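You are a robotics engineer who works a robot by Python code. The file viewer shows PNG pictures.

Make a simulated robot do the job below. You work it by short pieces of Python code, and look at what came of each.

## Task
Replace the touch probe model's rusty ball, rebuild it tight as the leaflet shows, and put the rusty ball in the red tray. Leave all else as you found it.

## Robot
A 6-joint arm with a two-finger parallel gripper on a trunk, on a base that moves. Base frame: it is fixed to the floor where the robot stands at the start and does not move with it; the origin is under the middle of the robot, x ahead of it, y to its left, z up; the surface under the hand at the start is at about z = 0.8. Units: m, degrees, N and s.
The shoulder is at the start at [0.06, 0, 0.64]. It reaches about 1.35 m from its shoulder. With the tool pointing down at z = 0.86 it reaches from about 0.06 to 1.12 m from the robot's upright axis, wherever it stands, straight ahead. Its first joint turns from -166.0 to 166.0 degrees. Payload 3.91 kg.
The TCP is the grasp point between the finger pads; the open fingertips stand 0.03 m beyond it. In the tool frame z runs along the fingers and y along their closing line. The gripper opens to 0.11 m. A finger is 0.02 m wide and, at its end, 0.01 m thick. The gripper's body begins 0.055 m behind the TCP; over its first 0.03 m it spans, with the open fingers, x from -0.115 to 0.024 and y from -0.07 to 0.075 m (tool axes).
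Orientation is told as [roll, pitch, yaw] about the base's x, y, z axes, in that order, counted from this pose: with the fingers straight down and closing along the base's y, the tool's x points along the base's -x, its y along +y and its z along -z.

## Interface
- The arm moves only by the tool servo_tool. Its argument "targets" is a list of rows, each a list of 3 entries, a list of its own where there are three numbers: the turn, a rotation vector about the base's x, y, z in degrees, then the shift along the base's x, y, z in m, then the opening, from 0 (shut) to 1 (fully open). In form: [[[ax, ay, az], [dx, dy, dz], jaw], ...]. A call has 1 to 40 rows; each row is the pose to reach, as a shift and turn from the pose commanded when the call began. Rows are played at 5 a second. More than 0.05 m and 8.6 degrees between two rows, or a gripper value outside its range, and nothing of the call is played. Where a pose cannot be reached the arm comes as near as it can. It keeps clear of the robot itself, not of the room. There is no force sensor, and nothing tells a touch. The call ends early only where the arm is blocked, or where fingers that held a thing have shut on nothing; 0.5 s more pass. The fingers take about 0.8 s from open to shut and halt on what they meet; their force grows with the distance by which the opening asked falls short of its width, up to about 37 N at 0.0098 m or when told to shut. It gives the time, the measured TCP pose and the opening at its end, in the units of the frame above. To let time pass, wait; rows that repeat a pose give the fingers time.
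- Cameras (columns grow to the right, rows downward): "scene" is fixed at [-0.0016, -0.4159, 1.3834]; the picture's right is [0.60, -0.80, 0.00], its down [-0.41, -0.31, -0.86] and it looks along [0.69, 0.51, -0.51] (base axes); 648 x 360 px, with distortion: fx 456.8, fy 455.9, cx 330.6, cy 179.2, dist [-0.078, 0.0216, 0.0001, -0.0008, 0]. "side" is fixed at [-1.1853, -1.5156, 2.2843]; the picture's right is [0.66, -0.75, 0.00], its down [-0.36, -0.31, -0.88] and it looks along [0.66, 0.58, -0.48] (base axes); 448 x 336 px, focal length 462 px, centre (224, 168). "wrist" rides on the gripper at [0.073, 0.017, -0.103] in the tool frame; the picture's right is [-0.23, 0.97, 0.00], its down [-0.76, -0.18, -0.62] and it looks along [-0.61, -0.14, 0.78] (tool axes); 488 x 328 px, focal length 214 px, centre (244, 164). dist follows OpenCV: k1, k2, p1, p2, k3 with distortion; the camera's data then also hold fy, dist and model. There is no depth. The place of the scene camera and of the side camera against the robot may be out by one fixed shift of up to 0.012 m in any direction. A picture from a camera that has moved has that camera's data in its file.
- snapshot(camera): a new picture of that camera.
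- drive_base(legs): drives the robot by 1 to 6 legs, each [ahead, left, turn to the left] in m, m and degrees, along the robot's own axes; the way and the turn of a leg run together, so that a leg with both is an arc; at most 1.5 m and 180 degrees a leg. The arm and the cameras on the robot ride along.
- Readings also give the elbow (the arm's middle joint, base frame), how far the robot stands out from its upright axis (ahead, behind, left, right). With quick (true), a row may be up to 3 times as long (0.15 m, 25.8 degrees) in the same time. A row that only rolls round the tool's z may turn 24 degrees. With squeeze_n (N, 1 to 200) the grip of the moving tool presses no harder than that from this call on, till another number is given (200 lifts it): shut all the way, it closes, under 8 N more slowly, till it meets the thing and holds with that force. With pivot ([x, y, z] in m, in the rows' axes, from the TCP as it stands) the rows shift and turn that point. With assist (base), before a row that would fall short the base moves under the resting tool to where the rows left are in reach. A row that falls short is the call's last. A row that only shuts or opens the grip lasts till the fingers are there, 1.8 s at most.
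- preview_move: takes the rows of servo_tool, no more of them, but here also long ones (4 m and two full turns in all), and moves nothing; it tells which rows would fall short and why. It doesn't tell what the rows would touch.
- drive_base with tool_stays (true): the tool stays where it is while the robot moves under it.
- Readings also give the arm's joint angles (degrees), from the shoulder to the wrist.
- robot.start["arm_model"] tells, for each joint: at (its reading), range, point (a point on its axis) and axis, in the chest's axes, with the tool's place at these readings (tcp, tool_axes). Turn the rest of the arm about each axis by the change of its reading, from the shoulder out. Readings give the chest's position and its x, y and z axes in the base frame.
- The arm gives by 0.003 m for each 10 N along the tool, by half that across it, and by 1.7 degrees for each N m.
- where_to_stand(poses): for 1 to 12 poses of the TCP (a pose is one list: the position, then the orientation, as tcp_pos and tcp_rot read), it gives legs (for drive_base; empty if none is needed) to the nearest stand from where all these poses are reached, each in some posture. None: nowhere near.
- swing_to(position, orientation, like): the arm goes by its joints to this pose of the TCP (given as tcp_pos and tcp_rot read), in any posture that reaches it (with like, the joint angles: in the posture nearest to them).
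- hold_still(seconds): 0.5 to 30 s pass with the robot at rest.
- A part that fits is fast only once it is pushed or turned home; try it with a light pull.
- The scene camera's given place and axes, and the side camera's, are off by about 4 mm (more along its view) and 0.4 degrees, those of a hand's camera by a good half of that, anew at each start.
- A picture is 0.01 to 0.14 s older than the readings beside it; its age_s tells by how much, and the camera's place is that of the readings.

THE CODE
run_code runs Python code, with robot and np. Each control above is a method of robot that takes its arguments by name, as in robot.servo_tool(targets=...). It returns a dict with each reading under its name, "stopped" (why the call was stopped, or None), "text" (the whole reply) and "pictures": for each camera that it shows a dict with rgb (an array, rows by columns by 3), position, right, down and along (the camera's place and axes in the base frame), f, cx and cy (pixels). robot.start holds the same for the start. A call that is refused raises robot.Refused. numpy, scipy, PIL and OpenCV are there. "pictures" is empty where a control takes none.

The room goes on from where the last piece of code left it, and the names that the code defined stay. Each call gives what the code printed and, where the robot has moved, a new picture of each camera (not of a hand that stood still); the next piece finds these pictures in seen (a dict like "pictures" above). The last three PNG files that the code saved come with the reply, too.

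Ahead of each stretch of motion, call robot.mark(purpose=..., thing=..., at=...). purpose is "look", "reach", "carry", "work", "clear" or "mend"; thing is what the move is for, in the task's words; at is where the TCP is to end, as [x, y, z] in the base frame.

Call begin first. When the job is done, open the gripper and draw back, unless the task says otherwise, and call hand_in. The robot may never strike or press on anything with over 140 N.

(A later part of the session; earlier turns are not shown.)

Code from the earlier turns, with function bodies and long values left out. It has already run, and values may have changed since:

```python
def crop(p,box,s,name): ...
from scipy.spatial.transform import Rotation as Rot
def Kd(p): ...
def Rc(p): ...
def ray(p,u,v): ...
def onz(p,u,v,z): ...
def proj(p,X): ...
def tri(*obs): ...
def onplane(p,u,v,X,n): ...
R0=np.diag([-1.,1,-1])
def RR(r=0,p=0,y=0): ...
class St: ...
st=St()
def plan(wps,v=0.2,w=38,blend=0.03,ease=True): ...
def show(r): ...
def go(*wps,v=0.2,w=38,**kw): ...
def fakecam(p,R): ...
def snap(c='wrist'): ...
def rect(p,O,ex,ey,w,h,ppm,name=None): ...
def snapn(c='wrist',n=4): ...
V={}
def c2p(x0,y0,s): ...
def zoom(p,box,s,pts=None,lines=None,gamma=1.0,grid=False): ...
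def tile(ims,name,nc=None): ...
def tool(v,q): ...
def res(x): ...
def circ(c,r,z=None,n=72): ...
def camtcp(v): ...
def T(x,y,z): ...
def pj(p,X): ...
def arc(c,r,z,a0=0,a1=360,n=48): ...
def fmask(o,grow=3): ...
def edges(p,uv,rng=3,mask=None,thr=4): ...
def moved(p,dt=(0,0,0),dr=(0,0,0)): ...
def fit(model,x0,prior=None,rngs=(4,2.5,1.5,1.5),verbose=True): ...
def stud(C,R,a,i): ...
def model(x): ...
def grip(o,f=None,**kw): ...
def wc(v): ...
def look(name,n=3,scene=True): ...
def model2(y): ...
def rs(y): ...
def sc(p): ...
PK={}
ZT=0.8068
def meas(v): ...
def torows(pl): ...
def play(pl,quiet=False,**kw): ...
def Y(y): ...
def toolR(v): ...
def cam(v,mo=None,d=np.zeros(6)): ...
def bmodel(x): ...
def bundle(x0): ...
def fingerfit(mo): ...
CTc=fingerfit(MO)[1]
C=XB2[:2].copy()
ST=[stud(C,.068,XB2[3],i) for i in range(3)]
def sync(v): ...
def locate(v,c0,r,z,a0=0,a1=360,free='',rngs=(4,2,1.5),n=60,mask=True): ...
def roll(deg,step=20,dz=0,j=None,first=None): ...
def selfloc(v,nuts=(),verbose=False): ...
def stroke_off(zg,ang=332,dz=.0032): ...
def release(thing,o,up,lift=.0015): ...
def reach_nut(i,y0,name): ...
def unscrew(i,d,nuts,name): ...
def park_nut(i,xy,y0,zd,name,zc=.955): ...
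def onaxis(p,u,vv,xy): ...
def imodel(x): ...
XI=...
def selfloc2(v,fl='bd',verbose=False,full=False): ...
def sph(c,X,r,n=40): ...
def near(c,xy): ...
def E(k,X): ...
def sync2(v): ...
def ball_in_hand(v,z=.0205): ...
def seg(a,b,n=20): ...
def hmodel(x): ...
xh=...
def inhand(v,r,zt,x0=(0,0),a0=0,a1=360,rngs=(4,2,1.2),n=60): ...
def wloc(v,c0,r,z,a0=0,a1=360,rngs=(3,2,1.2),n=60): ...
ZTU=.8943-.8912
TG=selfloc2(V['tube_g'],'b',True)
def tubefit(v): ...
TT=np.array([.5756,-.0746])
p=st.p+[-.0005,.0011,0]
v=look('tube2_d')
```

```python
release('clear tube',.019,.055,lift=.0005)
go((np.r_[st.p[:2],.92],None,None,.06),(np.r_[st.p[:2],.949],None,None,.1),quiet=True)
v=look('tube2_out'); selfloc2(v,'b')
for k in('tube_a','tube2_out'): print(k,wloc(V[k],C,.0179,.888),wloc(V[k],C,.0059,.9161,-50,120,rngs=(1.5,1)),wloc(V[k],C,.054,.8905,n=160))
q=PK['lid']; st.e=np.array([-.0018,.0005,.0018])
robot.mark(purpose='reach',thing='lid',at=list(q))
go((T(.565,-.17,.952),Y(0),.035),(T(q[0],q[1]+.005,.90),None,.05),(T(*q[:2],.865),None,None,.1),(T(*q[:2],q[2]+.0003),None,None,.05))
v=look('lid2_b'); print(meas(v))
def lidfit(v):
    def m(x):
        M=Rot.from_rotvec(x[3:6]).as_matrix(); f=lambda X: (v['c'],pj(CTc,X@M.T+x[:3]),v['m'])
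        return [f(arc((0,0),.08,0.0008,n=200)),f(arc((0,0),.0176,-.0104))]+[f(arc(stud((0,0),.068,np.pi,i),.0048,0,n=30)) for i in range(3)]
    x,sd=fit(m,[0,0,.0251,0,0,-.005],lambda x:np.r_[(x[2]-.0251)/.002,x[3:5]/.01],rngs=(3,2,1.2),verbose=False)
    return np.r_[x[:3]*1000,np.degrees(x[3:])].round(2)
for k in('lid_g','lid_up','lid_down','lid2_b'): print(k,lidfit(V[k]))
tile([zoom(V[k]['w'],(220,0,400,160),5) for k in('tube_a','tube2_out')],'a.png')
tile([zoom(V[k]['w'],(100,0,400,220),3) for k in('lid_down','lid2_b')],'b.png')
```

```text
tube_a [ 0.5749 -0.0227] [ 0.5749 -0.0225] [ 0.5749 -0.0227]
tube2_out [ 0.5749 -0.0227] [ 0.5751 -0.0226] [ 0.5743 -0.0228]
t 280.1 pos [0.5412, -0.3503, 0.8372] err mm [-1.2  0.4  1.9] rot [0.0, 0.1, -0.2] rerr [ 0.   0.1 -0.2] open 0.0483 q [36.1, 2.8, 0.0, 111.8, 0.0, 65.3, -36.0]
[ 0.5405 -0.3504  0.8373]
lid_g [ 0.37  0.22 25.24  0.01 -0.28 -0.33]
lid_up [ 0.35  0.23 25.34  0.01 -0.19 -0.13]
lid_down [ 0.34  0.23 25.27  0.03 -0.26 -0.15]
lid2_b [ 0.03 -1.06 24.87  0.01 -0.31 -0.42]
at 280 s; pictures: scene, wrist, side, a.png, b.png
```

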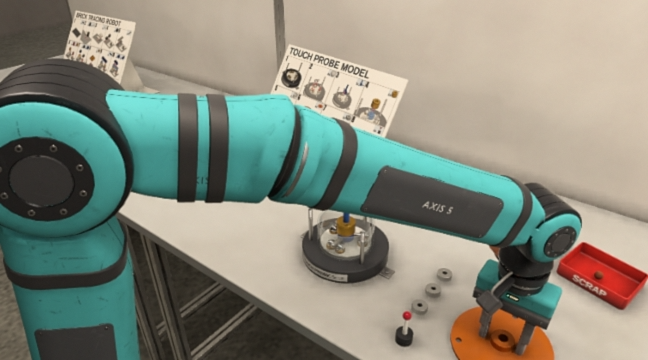

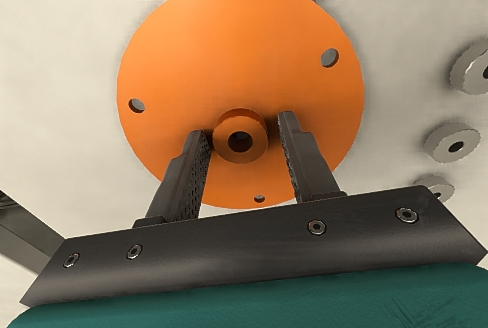

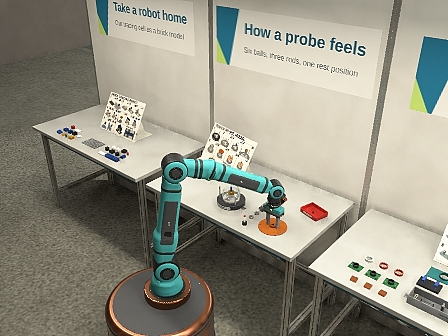

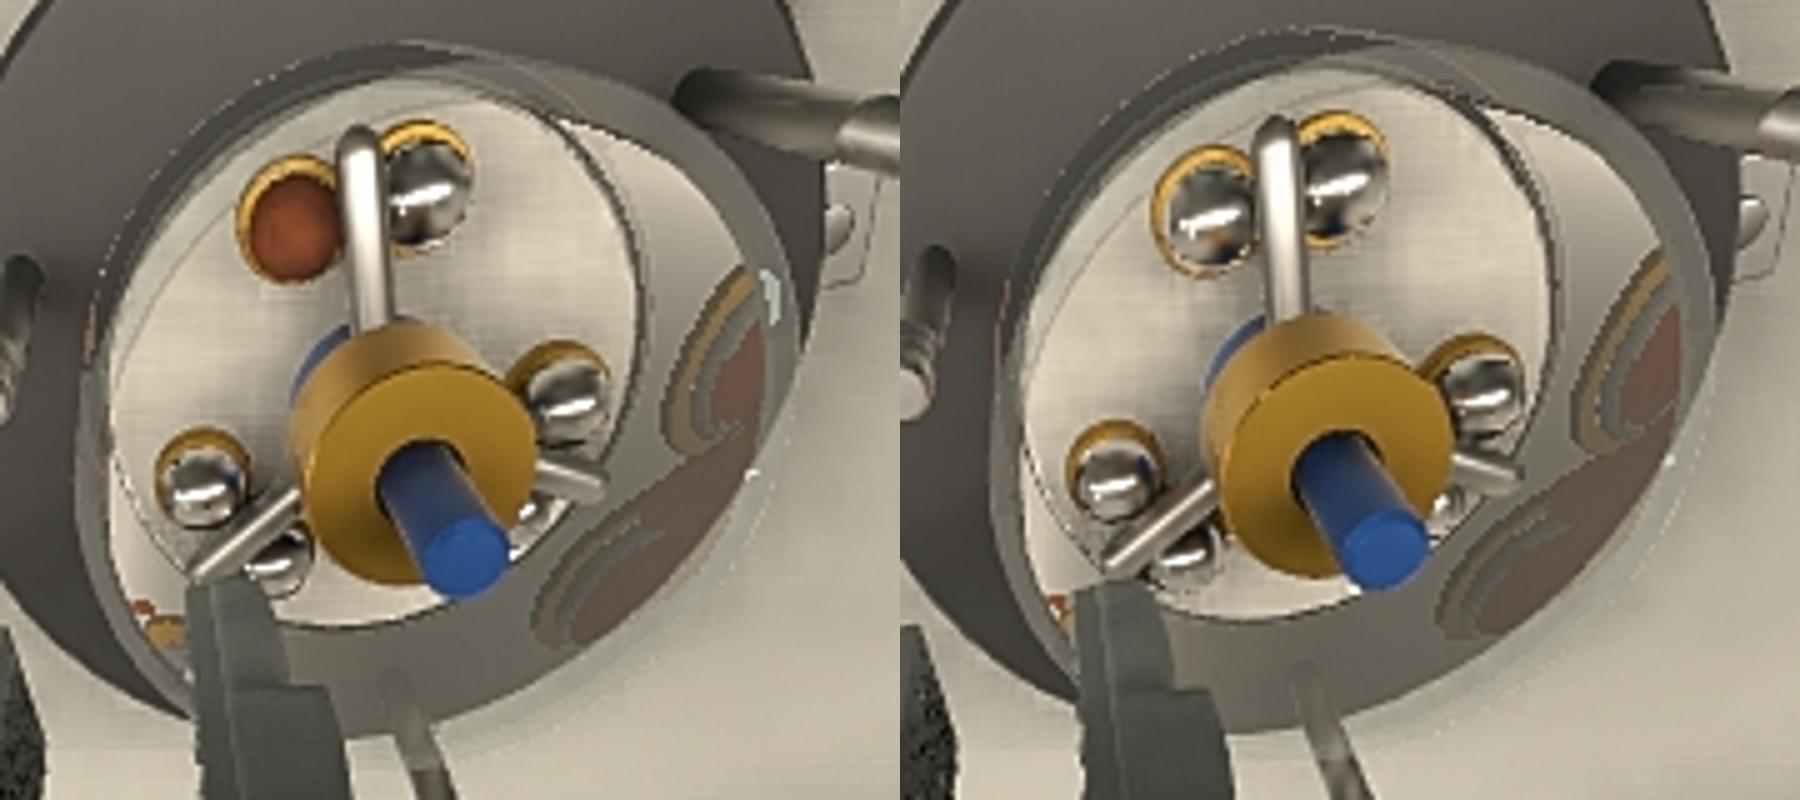

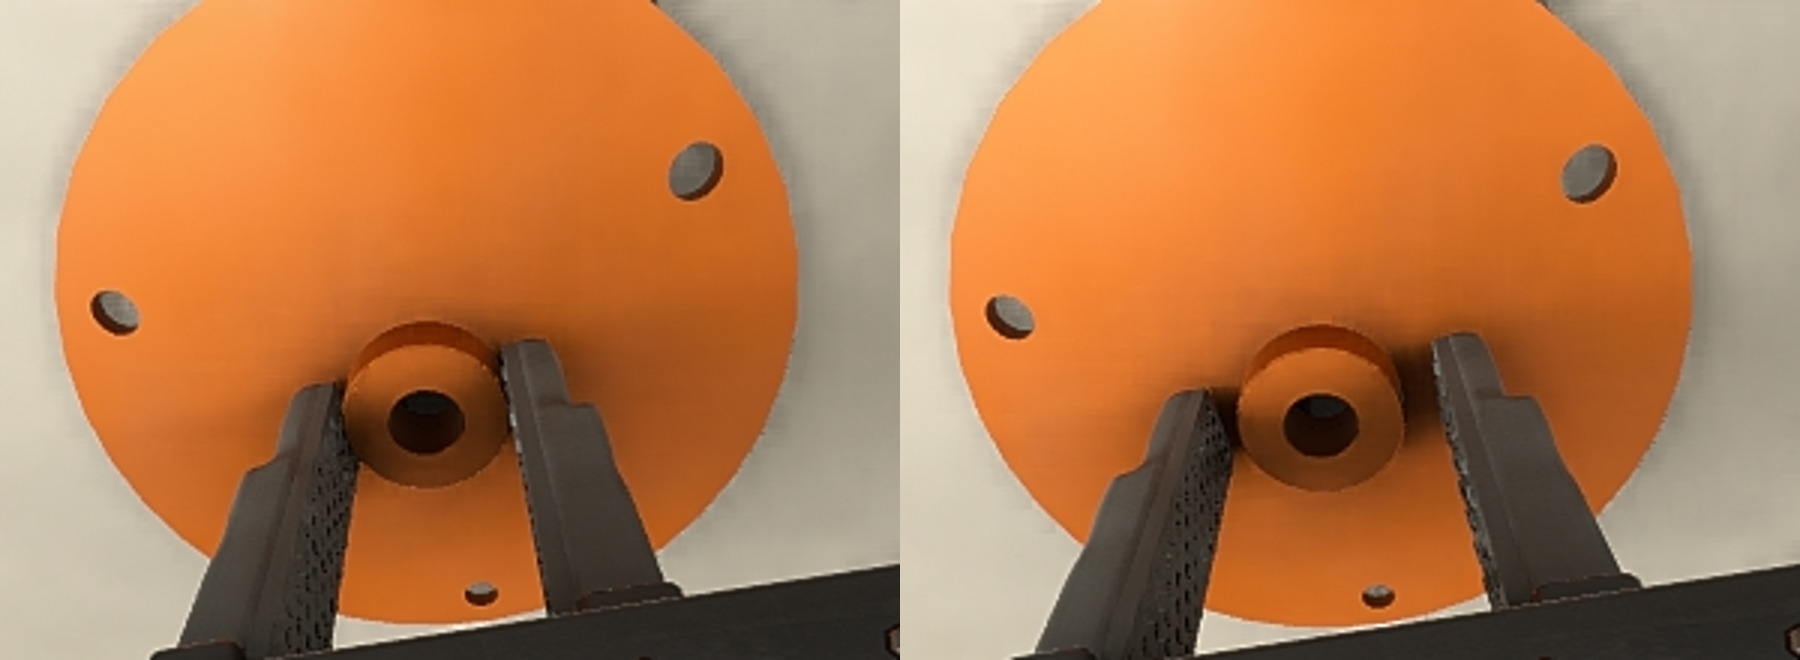

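```python
NK=['sp_up','w_up','w2_h','w2_i','tube2_out','tube2_h','sp2_h']
NT={}
for i in range(3):
    NT[i],_=fit(lambda x:[E(k,arc(x,.0134,x[2])) for k in NK],[*PK['n%d'%i][:2],ZT+.0122],rngs=(2.5,1.5,1.2),verbose=False); print(i,NT[i],PK['n%d'%i])
def selfloc3(v):
    def m(d):
        c=cam(v,None,d); o=[(v['c'],pj(c,arc(NT[i],.0134,NT[i][2])),v['m']) for i in range(3)]
        x=xh; cs,sn=np.cos(x[2]),np.sin(x[2]); Q=[x[:2]+x[3]*np.array([cs*a-sn*b,sn*a+cs*b]) for a,b in((-1,-1),(1,-1),(1,1),(-1,1))]
        for i,z in((0,x[4]),(1,x[5]),(3,x[4])): o.append((v['c'],pj(c,seg(np.r_[Q[i],z],np.r_[Q[(i+1)%4],z])),v['m']))
        return o
    toolR(v); d,sd=fit(m,np.zeros(6),lambda d:d/np.r_[[.0006]*3,[.0007]*3],rngs=(2,1.5,1.2),verbose=False); return v['pm']+d[:3]
for k in('sp_up','w_up','w2_h','w2_i'): print(k,(selfloc3(V[k])-V[k]['ps'])*1000)
p=st.p+[.0001,-.0009,0]
play([(p,st.R,.042/.11),(p,st.R,0)],squeeze_n=200)
v=look('lid2_g'); print(meas(v),lidfit(v))
assert .033<v['o']<.038
robot.mark(purpose='carry',thing='lid',at=[*C,.9206])
st.e=np.array([-.0015,.0011,.002])
go((p+[0,0,.012],None,None,.05),(np.r_[p[:2],.92],None,None,.15),(T(.545,-.30,.97),None,None),(T(*C,.97),None,None,.17),(T(*C,.955),None,None,.04),(T(*C,.944),None,None,.018))
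v=look('lid2_h'); print(meas(v),selfloc3(v),lidfit(v),toolR(v).as_rotvec(degrees=True),toolR(V['lid_g']).as_rotvec(degrees=True))
tile([zoom(v['w'],(100,0,400,220),3.5),zoom(v['s'],(295,180,400,270),8)],'a.png')
```

```text
0 [ 0.6292 -0.2087  0.8208] [ 0.6293 -0.2108  0.831 ]
1 [ 0.58   -0.2099  0.8207] [ 0.5809 -0.2119  0.8318]
2 [ 0.5301 -0.211   0.8185] [ 0.5296 -0.2105  0.8325]
sp_up [ 0.3049 -0.0356  0.127 ]
w_up [ 0.1392 -0.1618  0.1536]
w2_h [0.2101 0.1184 0.1279]
w2_i [0.1264 0.0841 0.0889]
t 282.0 pos [0.5414, -0.3505, 0.8368] err mm [-1.1  1.1  1.5] rot [0.1, 0.1, -0.2] rerr [ 0.1  0.1 -0.2] open 0.0355 q [36.2, 2.8, 0.0, 111.8, 0.0, 65.3, -36.1]
[ 0.5407 -0.3506  0.8369] [ 0.32  0.15 24.44  0.12 -0.33 -0.39]
t 287.2 pos [0.5753, -0.0226, 0.9435] err mm [-1.7  1.   1.5] rot [0.0, 0.1, -0.2] rerr [ 0.   0.1 -0.2] open 0.0355 q [2.6, -7.3, 0.0, 110.8, 0.0, 76.5, -2.5]
[ 0.5755 -0.0228  0.9437] [ 0.5756 -0.0227  0.9444] [ 0.21  0.17 24.47  0.17 -0.21 -0.41] [-0.0065  0.0856 -0.0873] [-0.0635 -0.0176  0.1802]
at 287 s; pictures: scene, wrist, side
```

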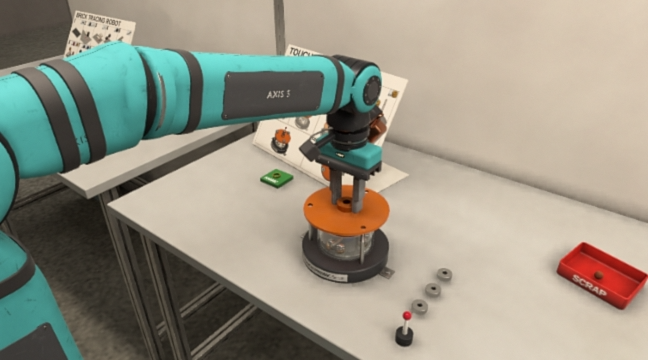

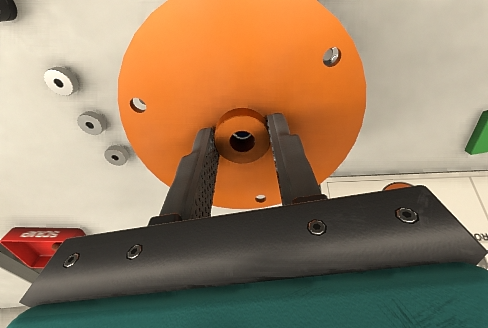

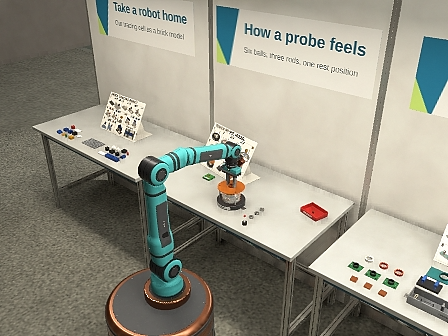

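```python
go((st.p+[0,0,-.011],None,None),v=.014)
v=look('lid2_i'); ps=selfloc3(v); print(meas(v),ps,ps-st.p,lidfit(v))
if (ps-st.p)[2]<.0035 and np.abs(lidfit(v)[3:5]).max()<1:
    go((np.r_[st.p[:2],.9198-.0032],None,None),v=.018)
    v=look('lid2_d'); ps=selfloc3(v); print(meas(v),ps,selfloc(v),ps-st.p,lidfit(v))
tile([zoom(V['lid_g']['w'],(100,0,400,220),3),zoom(v['w'],(100,0,400,220),3)],'a.png')
```

```text
t 288.7 pos [0.575, -0.0234, 0.9343] err mm [-2.   0.2  3.3] rot [0.0, 0.1, -0.2] rerr [ 0.   0.1 -0.2] open 0.0355 q [2.5, -7.1, 0.0, 111.7, 0.0, 75.3, -2.4]
[ 0.5757 -0.0231  0.9341] [ 0.5757 -0.0224  0.9339] [-0.0013  0.0012  0.0029] [ 0.21  0.13 24.39  0.13 -0.36 -0.41]
t 290.3 pos [0.5758, -0.0219, 0.9207] err mm [-1.2  1.7  4.1] rot [0.0, 0.1, -0.2] rerr [ 0.   0.1 -0.2] open 0.0355 q [2.5, -6.8, 0.0, 112.9, 0.0, 73.9, -2.4]
[ 0.5759 -0.0221  0.9199] [ 0.5764 -0.0212  0.9202] [ 0.5756 -0.0226  0.9197] [-0.0006  0.0024  0.0036] [ 0.26  0.12 24.36  0.1  -0.38 -0.38]
at 290 s; pictures: scene, wrist, side, a.png
```

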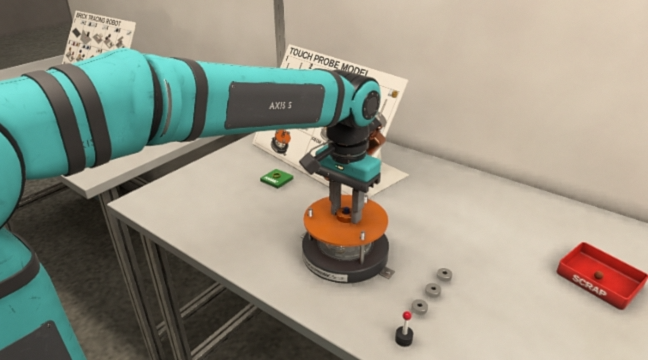

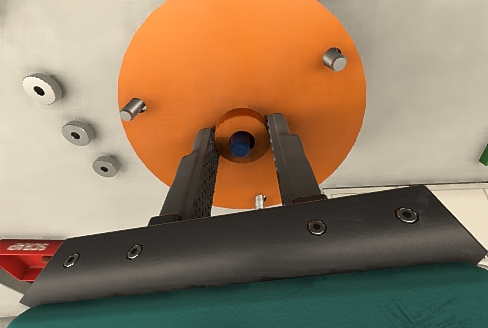

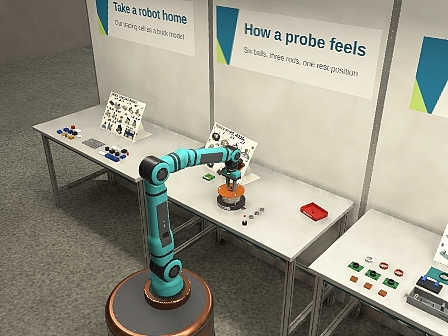

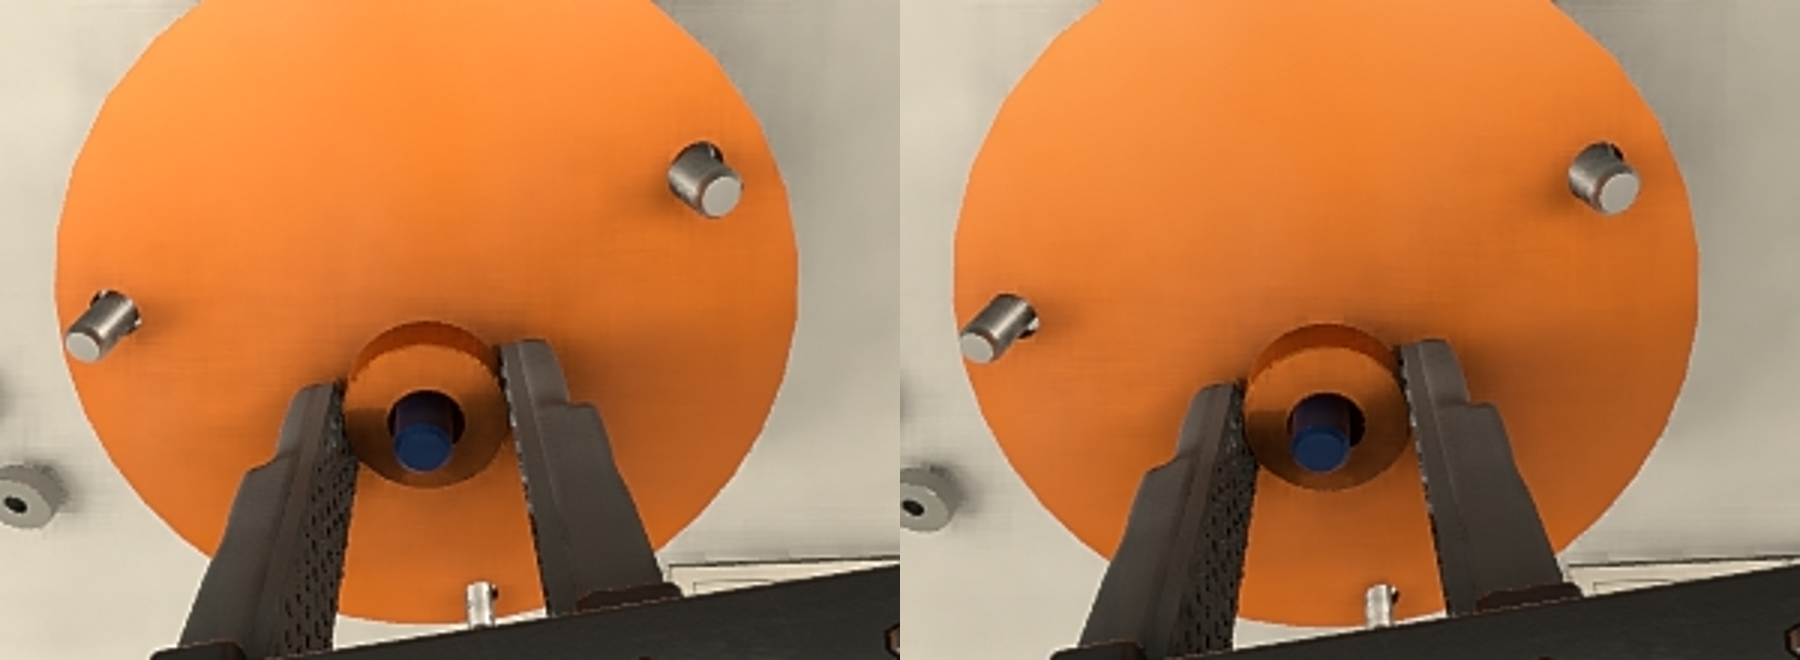

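```python
robot.mark(purpose='clear',thing='lid',at=[*C,0.955])
p=st.p+[-.0002,-.0006,.001]
play([(p,st.R,st.j),(p,st.R,st.j),(p,st.R,.048/.11)],quiet=True)
v=look('lid2_r')
def lidloc(v):
    def m(x):
        c=cam(v,None,x[:6]); f=lambda X:(v['c'],pj(c,X),v['m'])
        return [f(arc(ST[i],XI[0],XI[1],n=30)) for i in range(3)]+[f(arc(x[6:8],.08,.8947+x[8],n=200)),f(arc(x[6:8],.0176,.9059+x[8]))]
    x,sd=fit(m,np.r_[np.zeros(6),C,0],lambda x:x[:6]/.0007,rngs=(2.5,1.5,1.2),verbose=False); return x[6:]
print('lid before',lidloc(V['lid_b']),'now',lidloc(v)); CL=lidloc(v)[:2]
def reach_parked(i,name,y0=0):
    q=PK['n%d'%i].copy(); q[2]=.8325; st.e=np.array([-.0019,.0003,.0018]); p0=st.p.copy()
    robot.mark(purpose='reach',thing=name,at=list(q))
    go((np.r_[p0[:2],.954],None,None,.09),(T(q[0],q[1]+.02,.95),Y(y0*.35),.04),(T(*q[:2],.875),Y(y0*.03),None),(T(*q[:2],.85),Y(0),None,.09),(T(*q),None,None,.04),w=42)
    v=look('n%d_pb'%i); m=meas(v); d=inhand(v,.0134,m[2]-(ZT+.0123)); print(m,d)
    return d
d=reach_parked(2,'first nut')
zoom(V['n2_pb']['w'],(180,80,310,200),6).save('a.png')
```

```text
lid before [ 0.5757 -0.0226 -0.    ] now [ 0.575  -0.0224  0.0001]
t 294.4 pos [0.5308, -0.2107, 0.8322] err mm [-0.7  0.1  1.5] rot [0.0, -0.2, -0.1] rerr [-0.  -0.2 -0.1] open 0.0404 q [24.2, -4.5, 0.0, 120.1, 0.1, 64.1, -24.1]
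[ 0.5311 -0.2107  0.8321] [0.0018 0.0004]
at 294 s; pictures: scene, wrist, side, a.png
```

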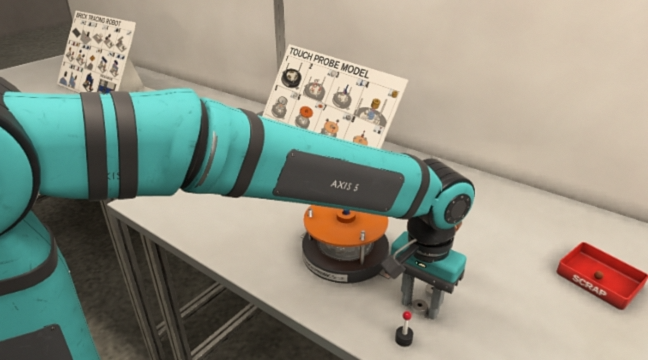

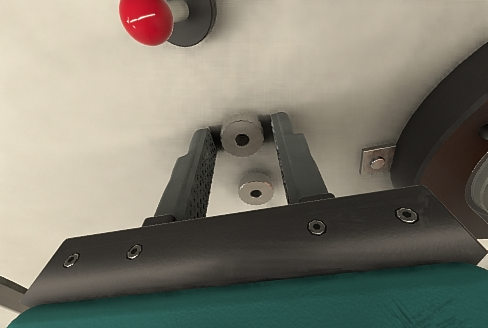

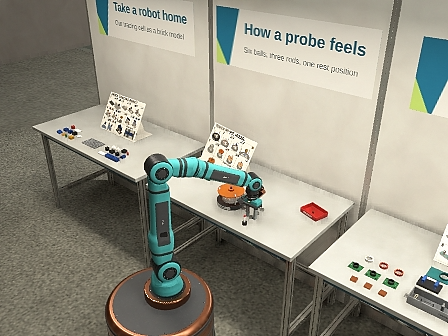

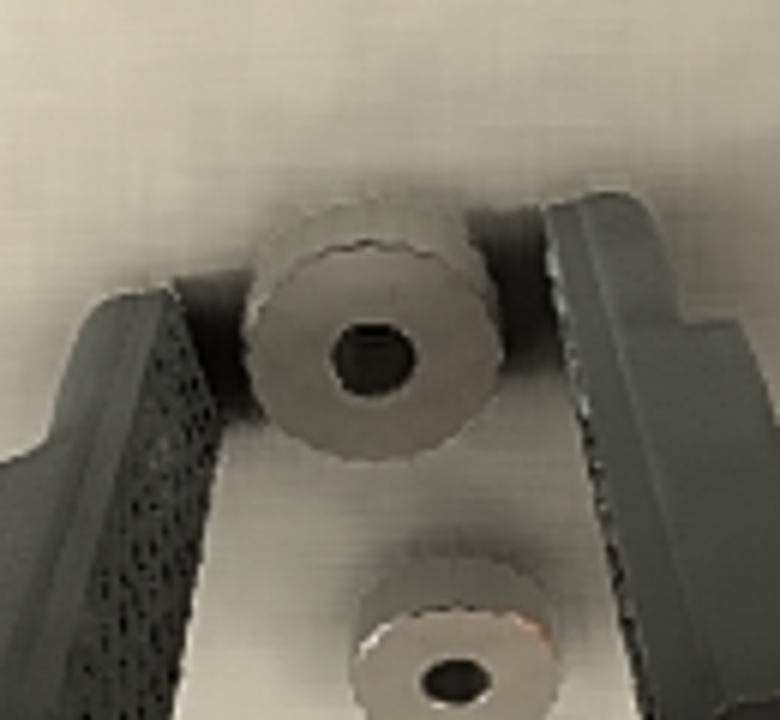

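```python
def selfloc4(v,studs=(),nuts=()):
    def m(d):
        c=cam(v,None,d); f=lambda X:(v['c'],pj(c,X),v['m'])
        return [f(arc(ST[i],.0134,.9078)) for i in nuts]+[f(arc(ST[i],XI[0],XI[1],n=30)) for i in studs]+[f(arc(CL,.08,.8947,n=200)),f(arc(CL,.0176,.9059))]
    toolR(v); d,sd=fit(m,np.zeros(6),lambda d:d/np.r_[[.001]*3,[.0007]*3],rngs=(2.5,1.5,1.5),verbose=False)
    v['cc']=cam(v,None,d); v['ps']=v['pm']+d[:3]; return v['ps']
NH={}
def take_nut(i,d,y1,name,studs,nuts):
    p=st.p+[-d[0]*.85,d[1]*.7,0]
    play([(p,st.R,.034/.11),(p,st.R,0)],squeeze_n=200)
    v=look('n%d_pg'%i); m=meas(v); zt=m[2]-(ZT+.0123); print(m,zt,inhand(v,.0134,zt),inhand(v,.0043,zt))
    assert .024<v['o']<.029
    robot.mark(purpose='carry',thing=name,at=[*ST[i],.925])
    st.e=np.array([-.0019,.0011,.0019]); mid=p[:2]*.8+ST[i]*.2
    go((p+[0,0,.02],None,None,.07),(T(*mid,.958),Y(y1*.35),None),(T(*ST[i],.958),Y(y1*.95),None),(T(*ST[i],.9405),Y(y1),None,.035),w=42)
    v=look('n%d_h2'%i); ps=selfloc4(v,studs,nuts); a,b=inhand(v,.0134,zt),inhand(v,.0043,zt); ih=(a+b)/2; NH[i]=(zt,ih)
    off=(ps+toolR(v).as_matrix()@R0@np.r_[ih,zt+.0123])-np.r_[ST[i],.9104]
    print(meas(v),ps,'err',ps-st.p,a,b,'nut bottom rel. stud top',off)
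    tile([zoom(v['w'],(60,0,400,230),3),zoom(v['s'],(295,180,400,270),7.5)],'a.png')
    return off
off=take_nut(2,d,156,'first nut',(0,1),())
```

```text
t 295.0 pos [0.5286, -0.2105, 0.8326] err mm [-1.4 -0.   1.9] rot [0.0, -0.2, -0.1] rerr [-0.  -0.2 -0.1] open 0.0266 q [24.2, -4.7, 0.0, 120.4, 0.1, 64.1, -24.1]
[ 0.5288 -0.21    0.8316] 0.01252731855000011 [0.0011 0.0005] [0.001  0.0002]
t 300.3 pos [0.5428, -0.0819, 0.9394] err mm [-1.   0.8  0.8] rot [0.0, -0.3, 156.0] rerr [0.12 0.27 0.  ] open 0.0266 q [9.8, -9.8, 0.0, 113.5, 0.1, 76.4, -165.8]
[ 0.5421 -0.0821  0.9392] [ 0.542  -0.0814  0.9404] err [-0.0018  0.0014  0.0018] [0.0007 0.0002] [0.0009 0.    ] nut bottom rel. stud top [ 0.0007 -0.0001  0.0052]
at 300 s; pictures: scene, wrist, side
```

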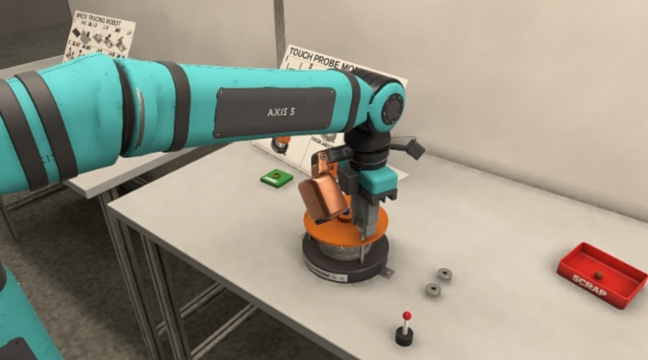

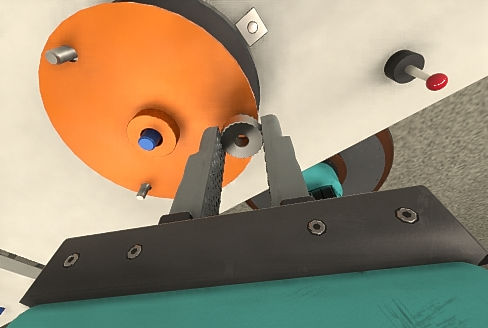

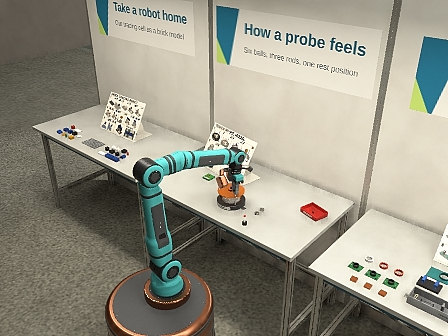

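```python
def put_nut(i,off,studs,nuts):
    p=st.p+[-off[0]*.7,-off[1]*.7,0]
    go((p+[0,0,-.002],None,None,.01),(p+[0,0,-off[2]-.004],None,None,.014))
    v=look('n%d_i2'%i); ps=selfloc4(v,studs,nuts); zb=ps[2]-NH[i][0]-.0123; print(ps,'err',ps-st.p,'bottom',zb)
    ims=[v]
    if zb<.9085:
        go((np.r_[st.p[:2],.8995+NH[i][0]+.0123-.0019-.0015],None,None,.014))
        v=look('n%d_s2'%i); ps=selfloc4(v,studs,nuts); zb=ps[2]-NH[i][0]-.0123; print(ps,'err',ps-st.p,'bottom',zb); ims.append(v)
    tile([zoom(v['w'],(210,105,280,175),7,gamma=.7) for v in ims+[V['n%d_last_a'%i]]],'a.png')
put_nut(2,off,(0,1),())
```

```text
t 301.7 pos [0.5421, -0.0809, 0.9316] err mm [-1.2  1.7  2.2] rot [0.0, -0.3, 156.0] rerr [0.12 0.27 0.  ] open 0.0266 q [9.7, -9.7, 0.0, 114.3, 0.1, 75.5, -165.7]
[ 0.542  -0.0813  0.9317] err [-0.0013  0.0014  0.0023] bottom 0.9069136763712489
t 302.8 pos [0.5418, -0.0829, 0.9253] err mm [-1.5 -0.3  4.4] rot [0.0, -0.4, 156.1] rerr [0.16 0.37 0.1 ] open 0.0266 q [9.7, -9.5, 0.0, 114.9, 0.1, 74.8, -165.7]
[ 0.5418 -0.0815  0.9245] err [-0.0015  0.0012  0.0036] bottom 0.8996665334426124
at 303 s; pictures: scene, wrist, side, a.png
```

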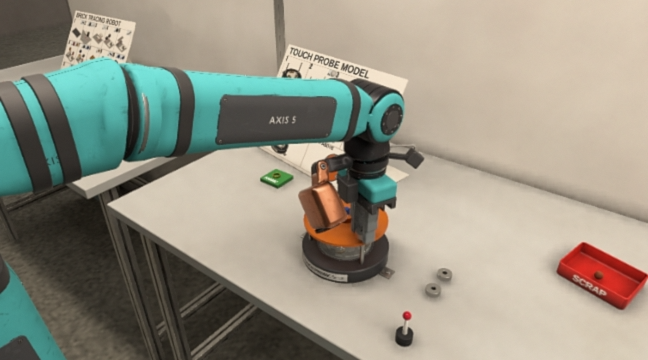

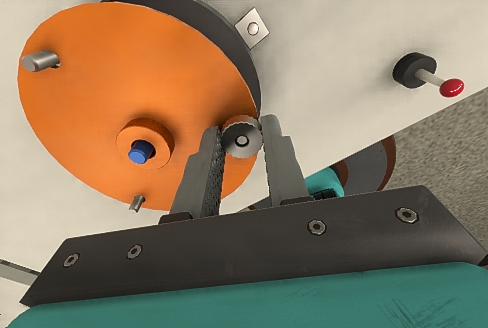

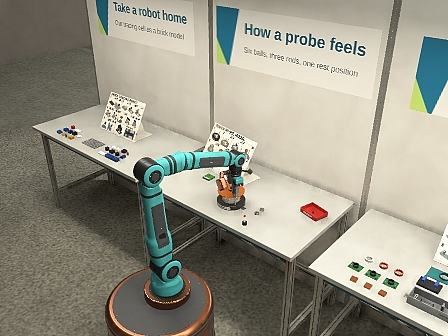

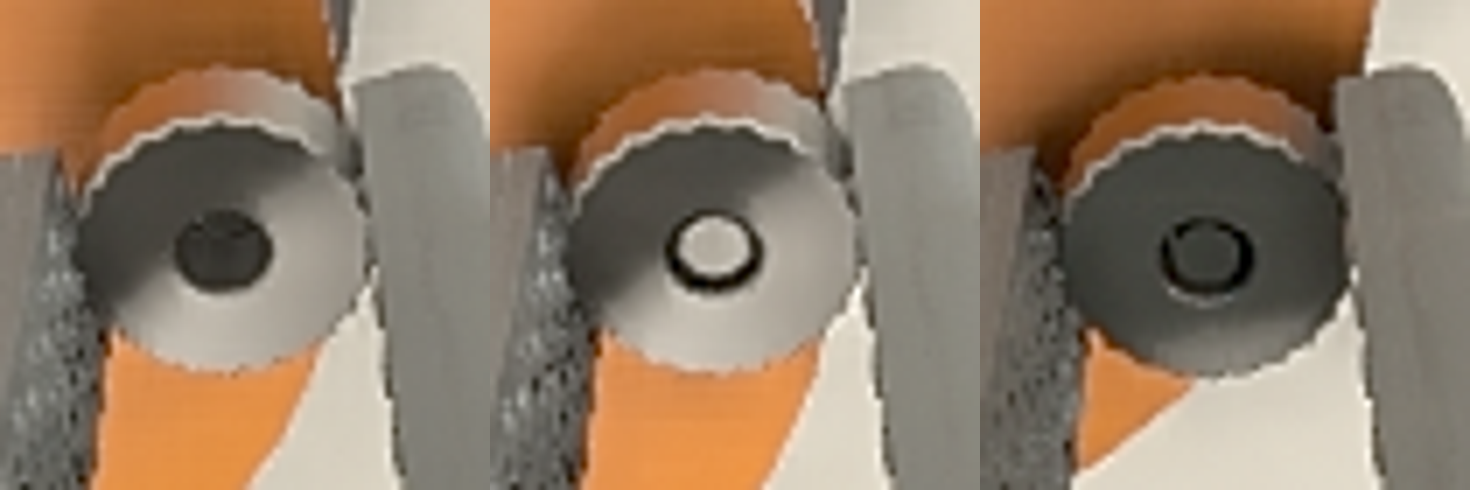

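```python
robot.mark(purpose='work',thing='first nut',at=[*ST[2],.9205])
a=V['n2_s2']
play(roll(-332,20,dz=-.0012))
b=look('tmp_b',2,False); selfloc4(b,(0,1)); print(a['ps'],b['ps'],(b['ps']-a['ps'])[2]*1000,b['ps']-st.p)
tile([zoom(v['w'],(210,105,280,175),7,gamma=.7) for v in (a,b)],'a.png')
```

```text
t 307.0 pos [0.5414, -0.082, 0.9235] err mm [-1.9  0.6  3.8] rot [0.1, 0.0, -176.2] rerr [-0.1  -0.01 -0.2 ] open 0.0266 q [9.7, -9.6, 0.0, 115.1, -0.1, 74.4, 166.6]
[ 0.5418 -0.0815  0.9245] [ 0.5416 -0.0818  0.9233] -1.1647657754723095 [-0.0018  0.0008  0.0036]
at 307 s; pictures: scene, wrist, side, a.png
```

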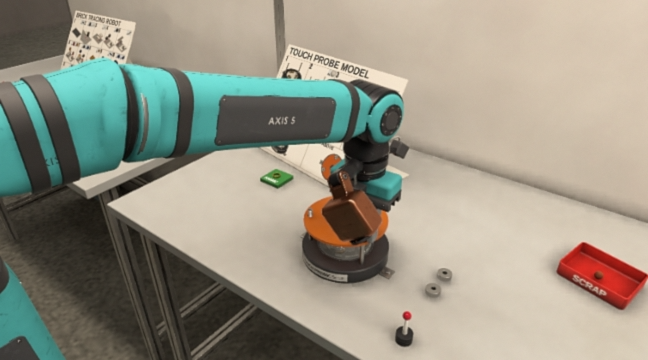

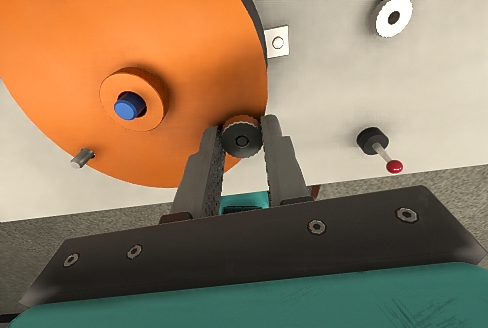

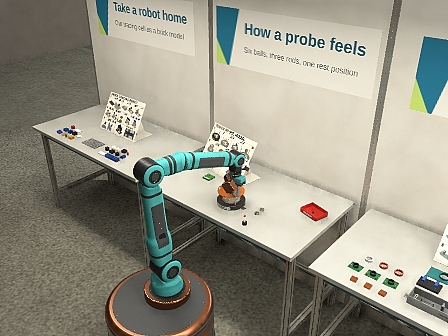

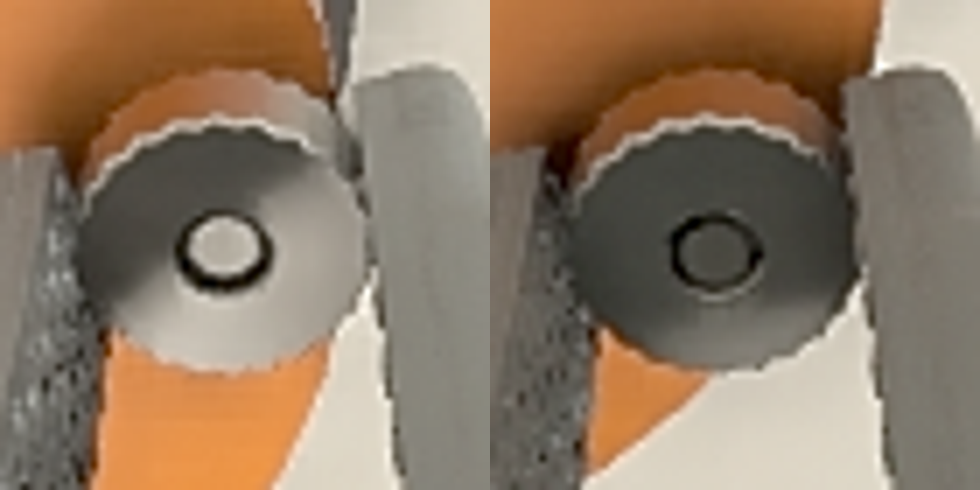

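```python
def yawerr(v): return float((toolR(v)*v['cR'].inv()).as_rotvec(degrees=True)[2])
def rewind(zg,ang=332):
    p=np.r_[st.p[:2],zg]; jo=.034/.11
    play([(p,st.R,jo)],quiet=True)
    pl=roll(ang,23); pl.append((pl[-1][0],pl[-1][1],0)); play(pl,quiet=True)
    return look('tmp_a',2,False)
def stroke_on(zg,studs,nuts):
    a=rewind(zg); play(roll(-332,22,dz=-.0012),quiet=True); b=look('tmp_b',2,False)
    selfloc4(a,studs,nuts);selfloc4(b,studs,nuts); print(a['ps'],b['ps'],'drop',((a['ps']-b['ps'])[2]*1000).round(2),'err',b['ps']-st.p,'yawerr',round(yawerr(a),2),round(yawerr(b),2))
    return a,b
ims=[]
for zg in(.9218,.9207): ims+=stroke_on(zg,(0,1),())
tile([zoom(v['w'],(210,105,280,175),6.5,gamma=.7) for v in ims],'a.png')
```

```text
[ 0.5421 -0.0816  0.9236] [ 0.5421 -0.0817  0.9223] drop 1.3 err [-0.0013  0.001   0.0017] yawerr -0.02 -0.21
[ 0.5414 -0.0812  0.9219] [ 0.5413 -0.0817  0.9207] drop 1.13 err [-0.002   0.001   0.0012] yawerr 0.04 -0.15
at 325 s; pictures: scene, wrist, side, a.png
```

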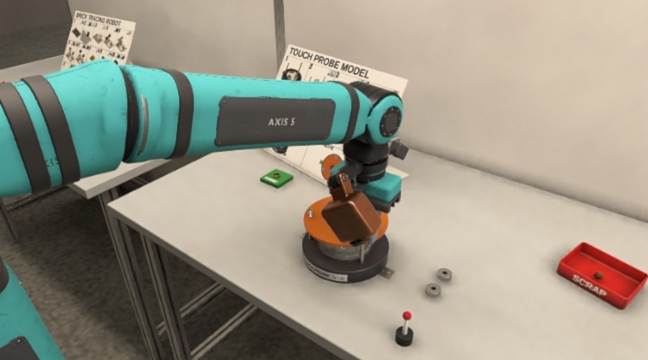

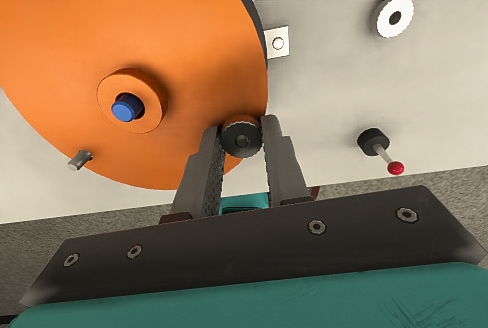

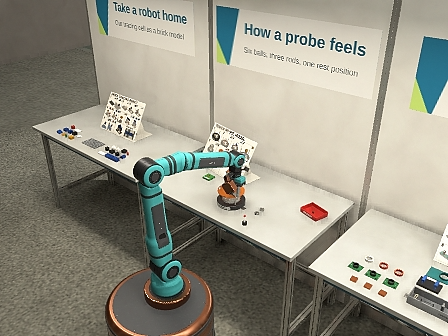

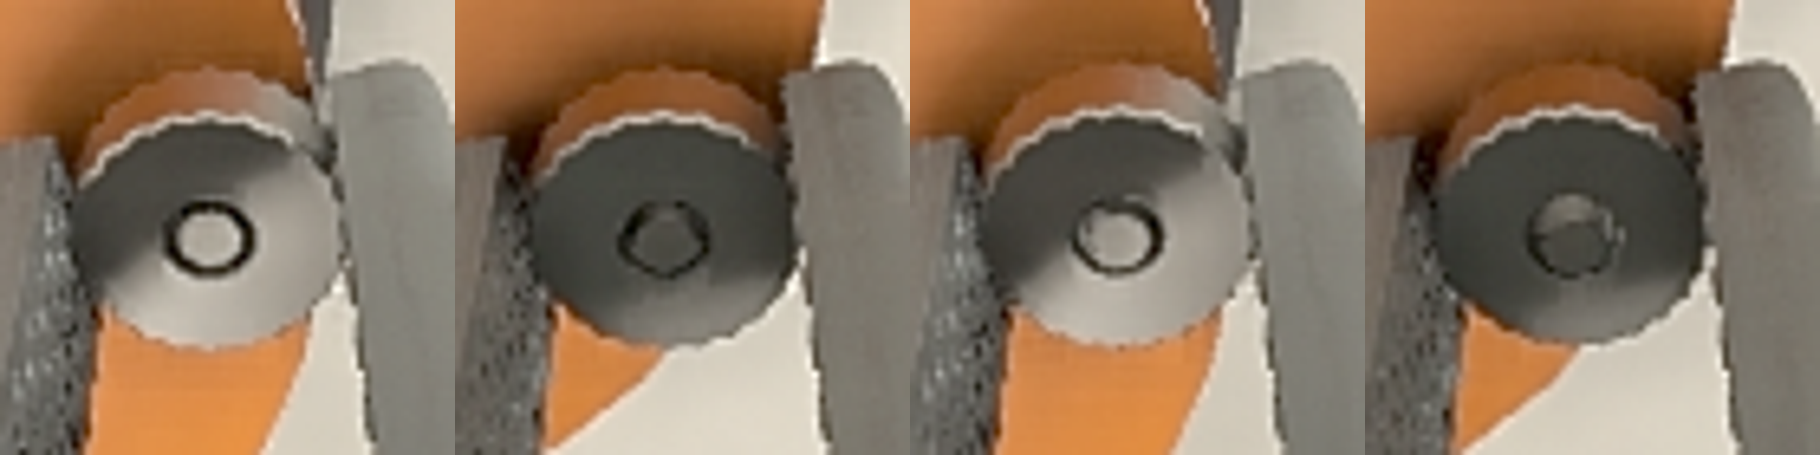

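```python
def knurl(v,N=24,zt=.013):
    c0=inhand(v,.0134,zt,rngs=(2.5,1.5)); z=0
    for a0,a1 in((-52,52),(128,232)):
        n=140; uv=pj(CTc,arc(c0,.0134,zt,a0,a1,n)); Ee,nn,ok=edges(v['c'],uv,1.3); d=((Ee-uv)*nn).sum(1); a=np.radians(np.linspace(a0,a1,n))
        if ok.sum()<30: continue
        d=d[ok];a=a[ok]; d=d-np.polyval(np.polyfit(a,d,2),a); z+=(d*np.exp(1j*N*a)).sum()/n
    return round(abs(z),2),round(np.degrees(np.angle(z))/N,1)
for N in(20,22,24,26,28,30,32): print(N,[knurl(v,N) for v in ims])
a=rewind(.9198,280); print(selfloc4(a,(0,1)),yawerr(a),knurl(a))
tot=0; seq=[a]
for stp in(67.5,37.5,37.5,37.5,37.5,37.5):
    play(roll(-stp,12,dz=-.00125*stp/360),quiet=True); tot+=stp
    b=look('tmp_b',2,False); seq.append(b); print(tot,selfloc4(b,(0,1)),'yawerr',round(yawerr(b),2),knurl(b),b['o'])
    if yawerr(b)>.45: break
tile([zoom(v['w'],(210,105,280,175),6,gamma=.7) for v in seq],'a.png',4)
```

```text
20 [(np.float64(0.07), np.float64(1.3)), (np.float64(0.03), np.float64(-1.7)), (np.float64(0.09), np.float64(6.4)), (np.float64(0.09), np.float64(8.9))]
22 [(np.float64(0.19), np.float64(-2.6)), (np.float64(0.12), np.float64(-3.1)), (np.float64(0.04), np.float64(-0.8)), (np.float64(0.08), np.float64(-2.1))]
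24 [(np.float64(0.22), np.float64(-2.8)), (np.float64(0.18), np.float64(-2.3)), (np.float64(0.13), np.float64(-0.2)), (np.float64(0.17), np.float64(-1.0))]
26 [(np.float64(0.04), np.float64(-0.6)), (np.float64(0.12), np.float64(-2.0)), (np.float64(0.12), np.float64(1.3)), (np.float64(0.07), np.float64(-1.2))]
28 [(np.float64(0.1), np.float64(3.2)), (np.float64(0.04), np.float64(-4.2)), (np.float64(0.05), np.float64(2.3)), (np.float64(0.05), np.float64(-5.8))]
30 [(np.float64(0.01), np.float64(3.9)), (np.float64(0.02), np.float64(5.8)), (np.float64(0.05), np.float64(-2.0)), (np.float64(0.0), np.float64(-4.1))]
32 [(np.float64(0.06), np.float64(-2.3)), (np.float64(0.07), np.float64(1.7)), (np.float64(0.07), np.float64(-1.9)), (np.float64(0.06), np.float64(0.8))]
[ 0.5438 -0.0795  0.9198] 0.20657299870369458 (np.float64(0.21), np.float64(-4.0))
67.5 [ 0.5421 -0.082   0.9216] yawerr -0.26 (np.float64(0.15), np.float64(-4.0)) 0.0266
105.0 [ 0.5422 -0.0817  0.921 ] yawerr 0.06 (np.float64(0.08), np.float64(-6.0)) 0.0266
142.5 [ 0.5419 -0.082   0.9196] yawerr 0.34 (np.float64(0.2), np.float64(-3.8)) 0.0266
180.0 [ 0.542  -0.0816  0.9208] yawerr -0.01 (np.float64(0.28), np.float64(-3.5)) 0.0266
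217.5 [ 0.5402 -0.0852  0.9161] yawerr 0.16 (np.float64(0.19), np.float64(-4.5)) 0.0266
255.0 [ 0.5416 -0.0816  0.9208] yawerr 0.25 (np.float64(0.14), np.float64(-6.5)) 0.0266
at 339 s; pictures: scene, wrist, side, a.png
```

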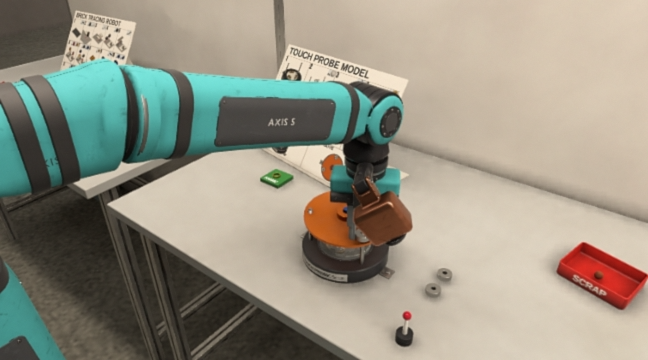

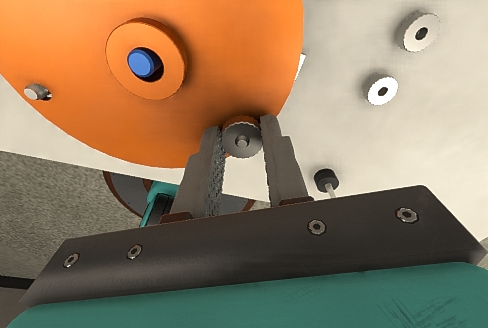

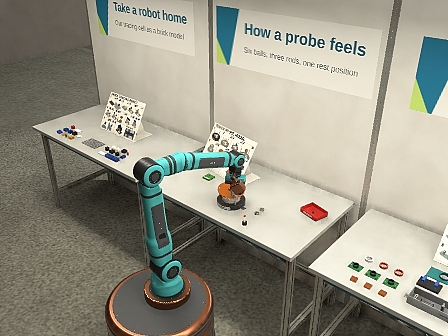

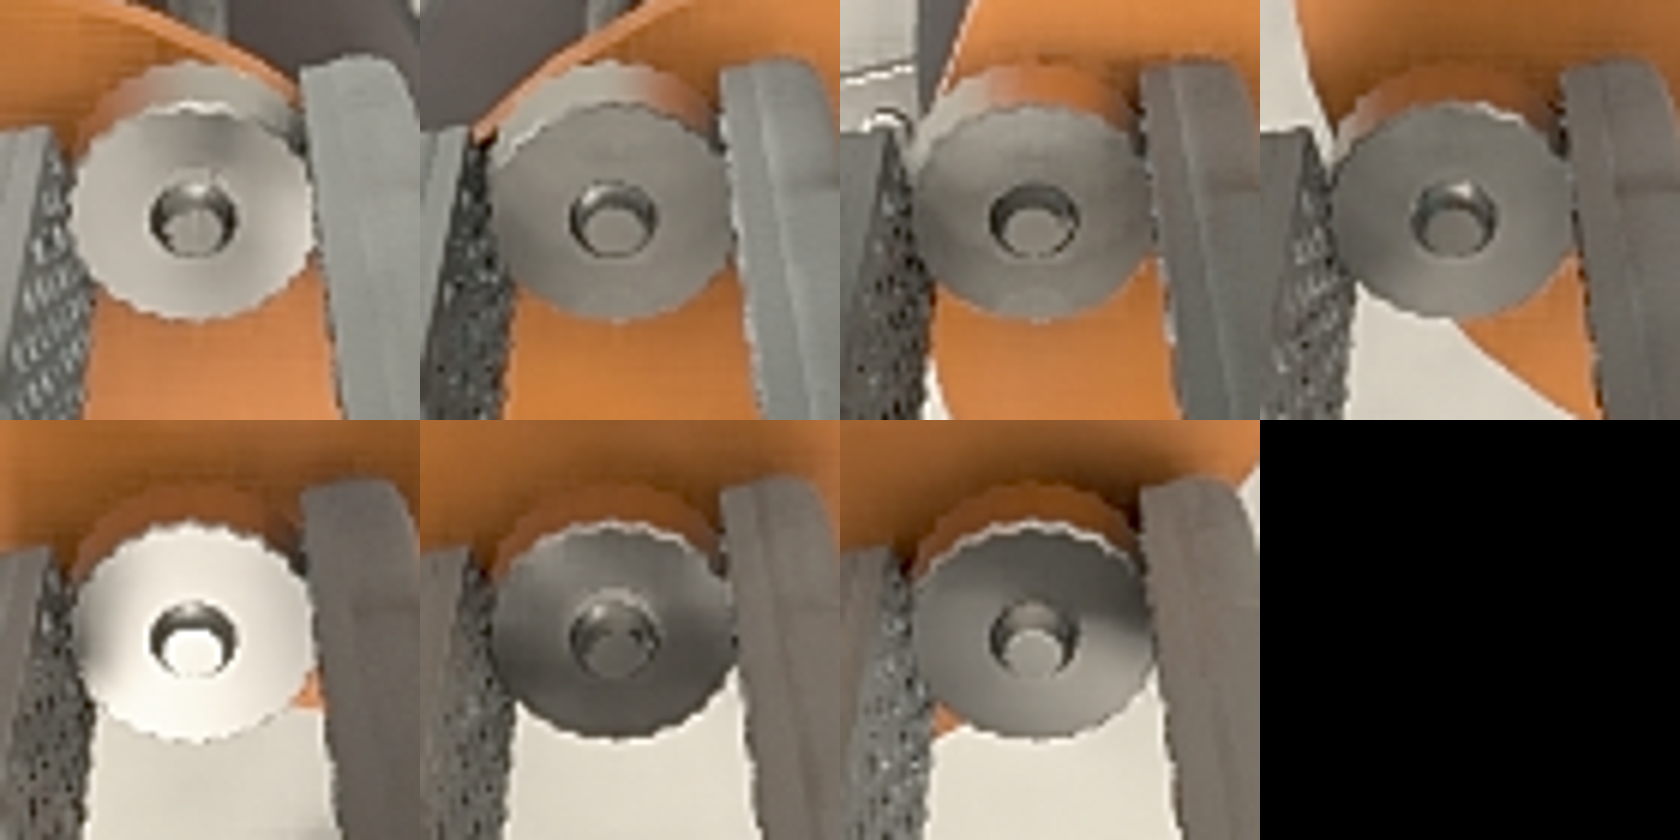

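```python
play(roll(-22.5,8)); tot+=22.5
b=look('tmp_b',3,True); seq.append(b); print(tot,selfloc4(b,(0,1)),'yawerr',round(yawerr(b),2),knurl(b),b['o'])
for v in seq: print(v['q'],v['R'].as_euler('xyz',degrees=True).round(2),v['cR'].as_euler('xyz',degrees=True).round(2)[2],meas(v))
tile([zoom(v['w'],(210,105,280,175),7,gamma=.7) for v in seq[-3:]+[V['n2_g']]],'a.png',4)
```

```text
t 340.2 pos [0.5417, -0.0826, 0.9216] err mm [-1.6  0.   2.7] rot [0.0, 0.0, -173.1] rerr [ 0.  -0.   0.4] open 0.0266 q [9.7, -9.6, 0.0, 115.4, 0.0, 73.9, 163.4]
277.5 [ 0.5412 -0.0814  0.9206] yawerr 0.49 (np.float64(0.12), np.float64(-3.4)) 0.0266
[9.8, -9.5, 0.0, 115.3, 0.1, 74.2, -113.9] [  0.1  -0.2 104.2] 104.0 [ 0.5421 -0.0816  0.9222]
[9.7, -9.4, 0.0, 115.2, 0.0, 74.3, -45.9] [ 0.1  0.3 36.2] 36.5 [ 0.542  -0.0818  0.9213]
[9.7, -9.6, 0.0, 115.3, 0.1, 74.1, -8.8] [ 0.2  0.  -1. ] -1.0 [ 0.5417 -0.0815  0.9216]
[9.8, -9.6, 0.0, 115.4, 0.2, 74.0, 28.4] [  0.2   0.  -38.3] -38.5 [ 0.542  -0.0815  0.921 ]
[9.8, -9.6, 0.0, 115.4, 0.1, 73.9, 66.2] [  0.2   0.  -76.1] -76.0 [ 0.5417 -0.0821  0.9218]
[9.7, -9.7, 0.0, 115.5, 0.0, 73.8, 103.7] [   0.1    0.1 -113.4] -113.5 [ 0.542  -0.0829  0.921 ]
[9.7, -9.6, 0.0, 115.4, 0.0, 73.9, 141.2] [   0.2    0.  -150.8] -151.0 [ 0.542  -0.082   0.9211]
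[9.7, -9.6, 0.0, 115.4, 0.0, 73.9, 163.4] [   0.     0.  -173.1] -173.5 [ 0.5421 -0.0825  0.9209]
at 340 s; pictures: scene, wrist, side, a.png
```

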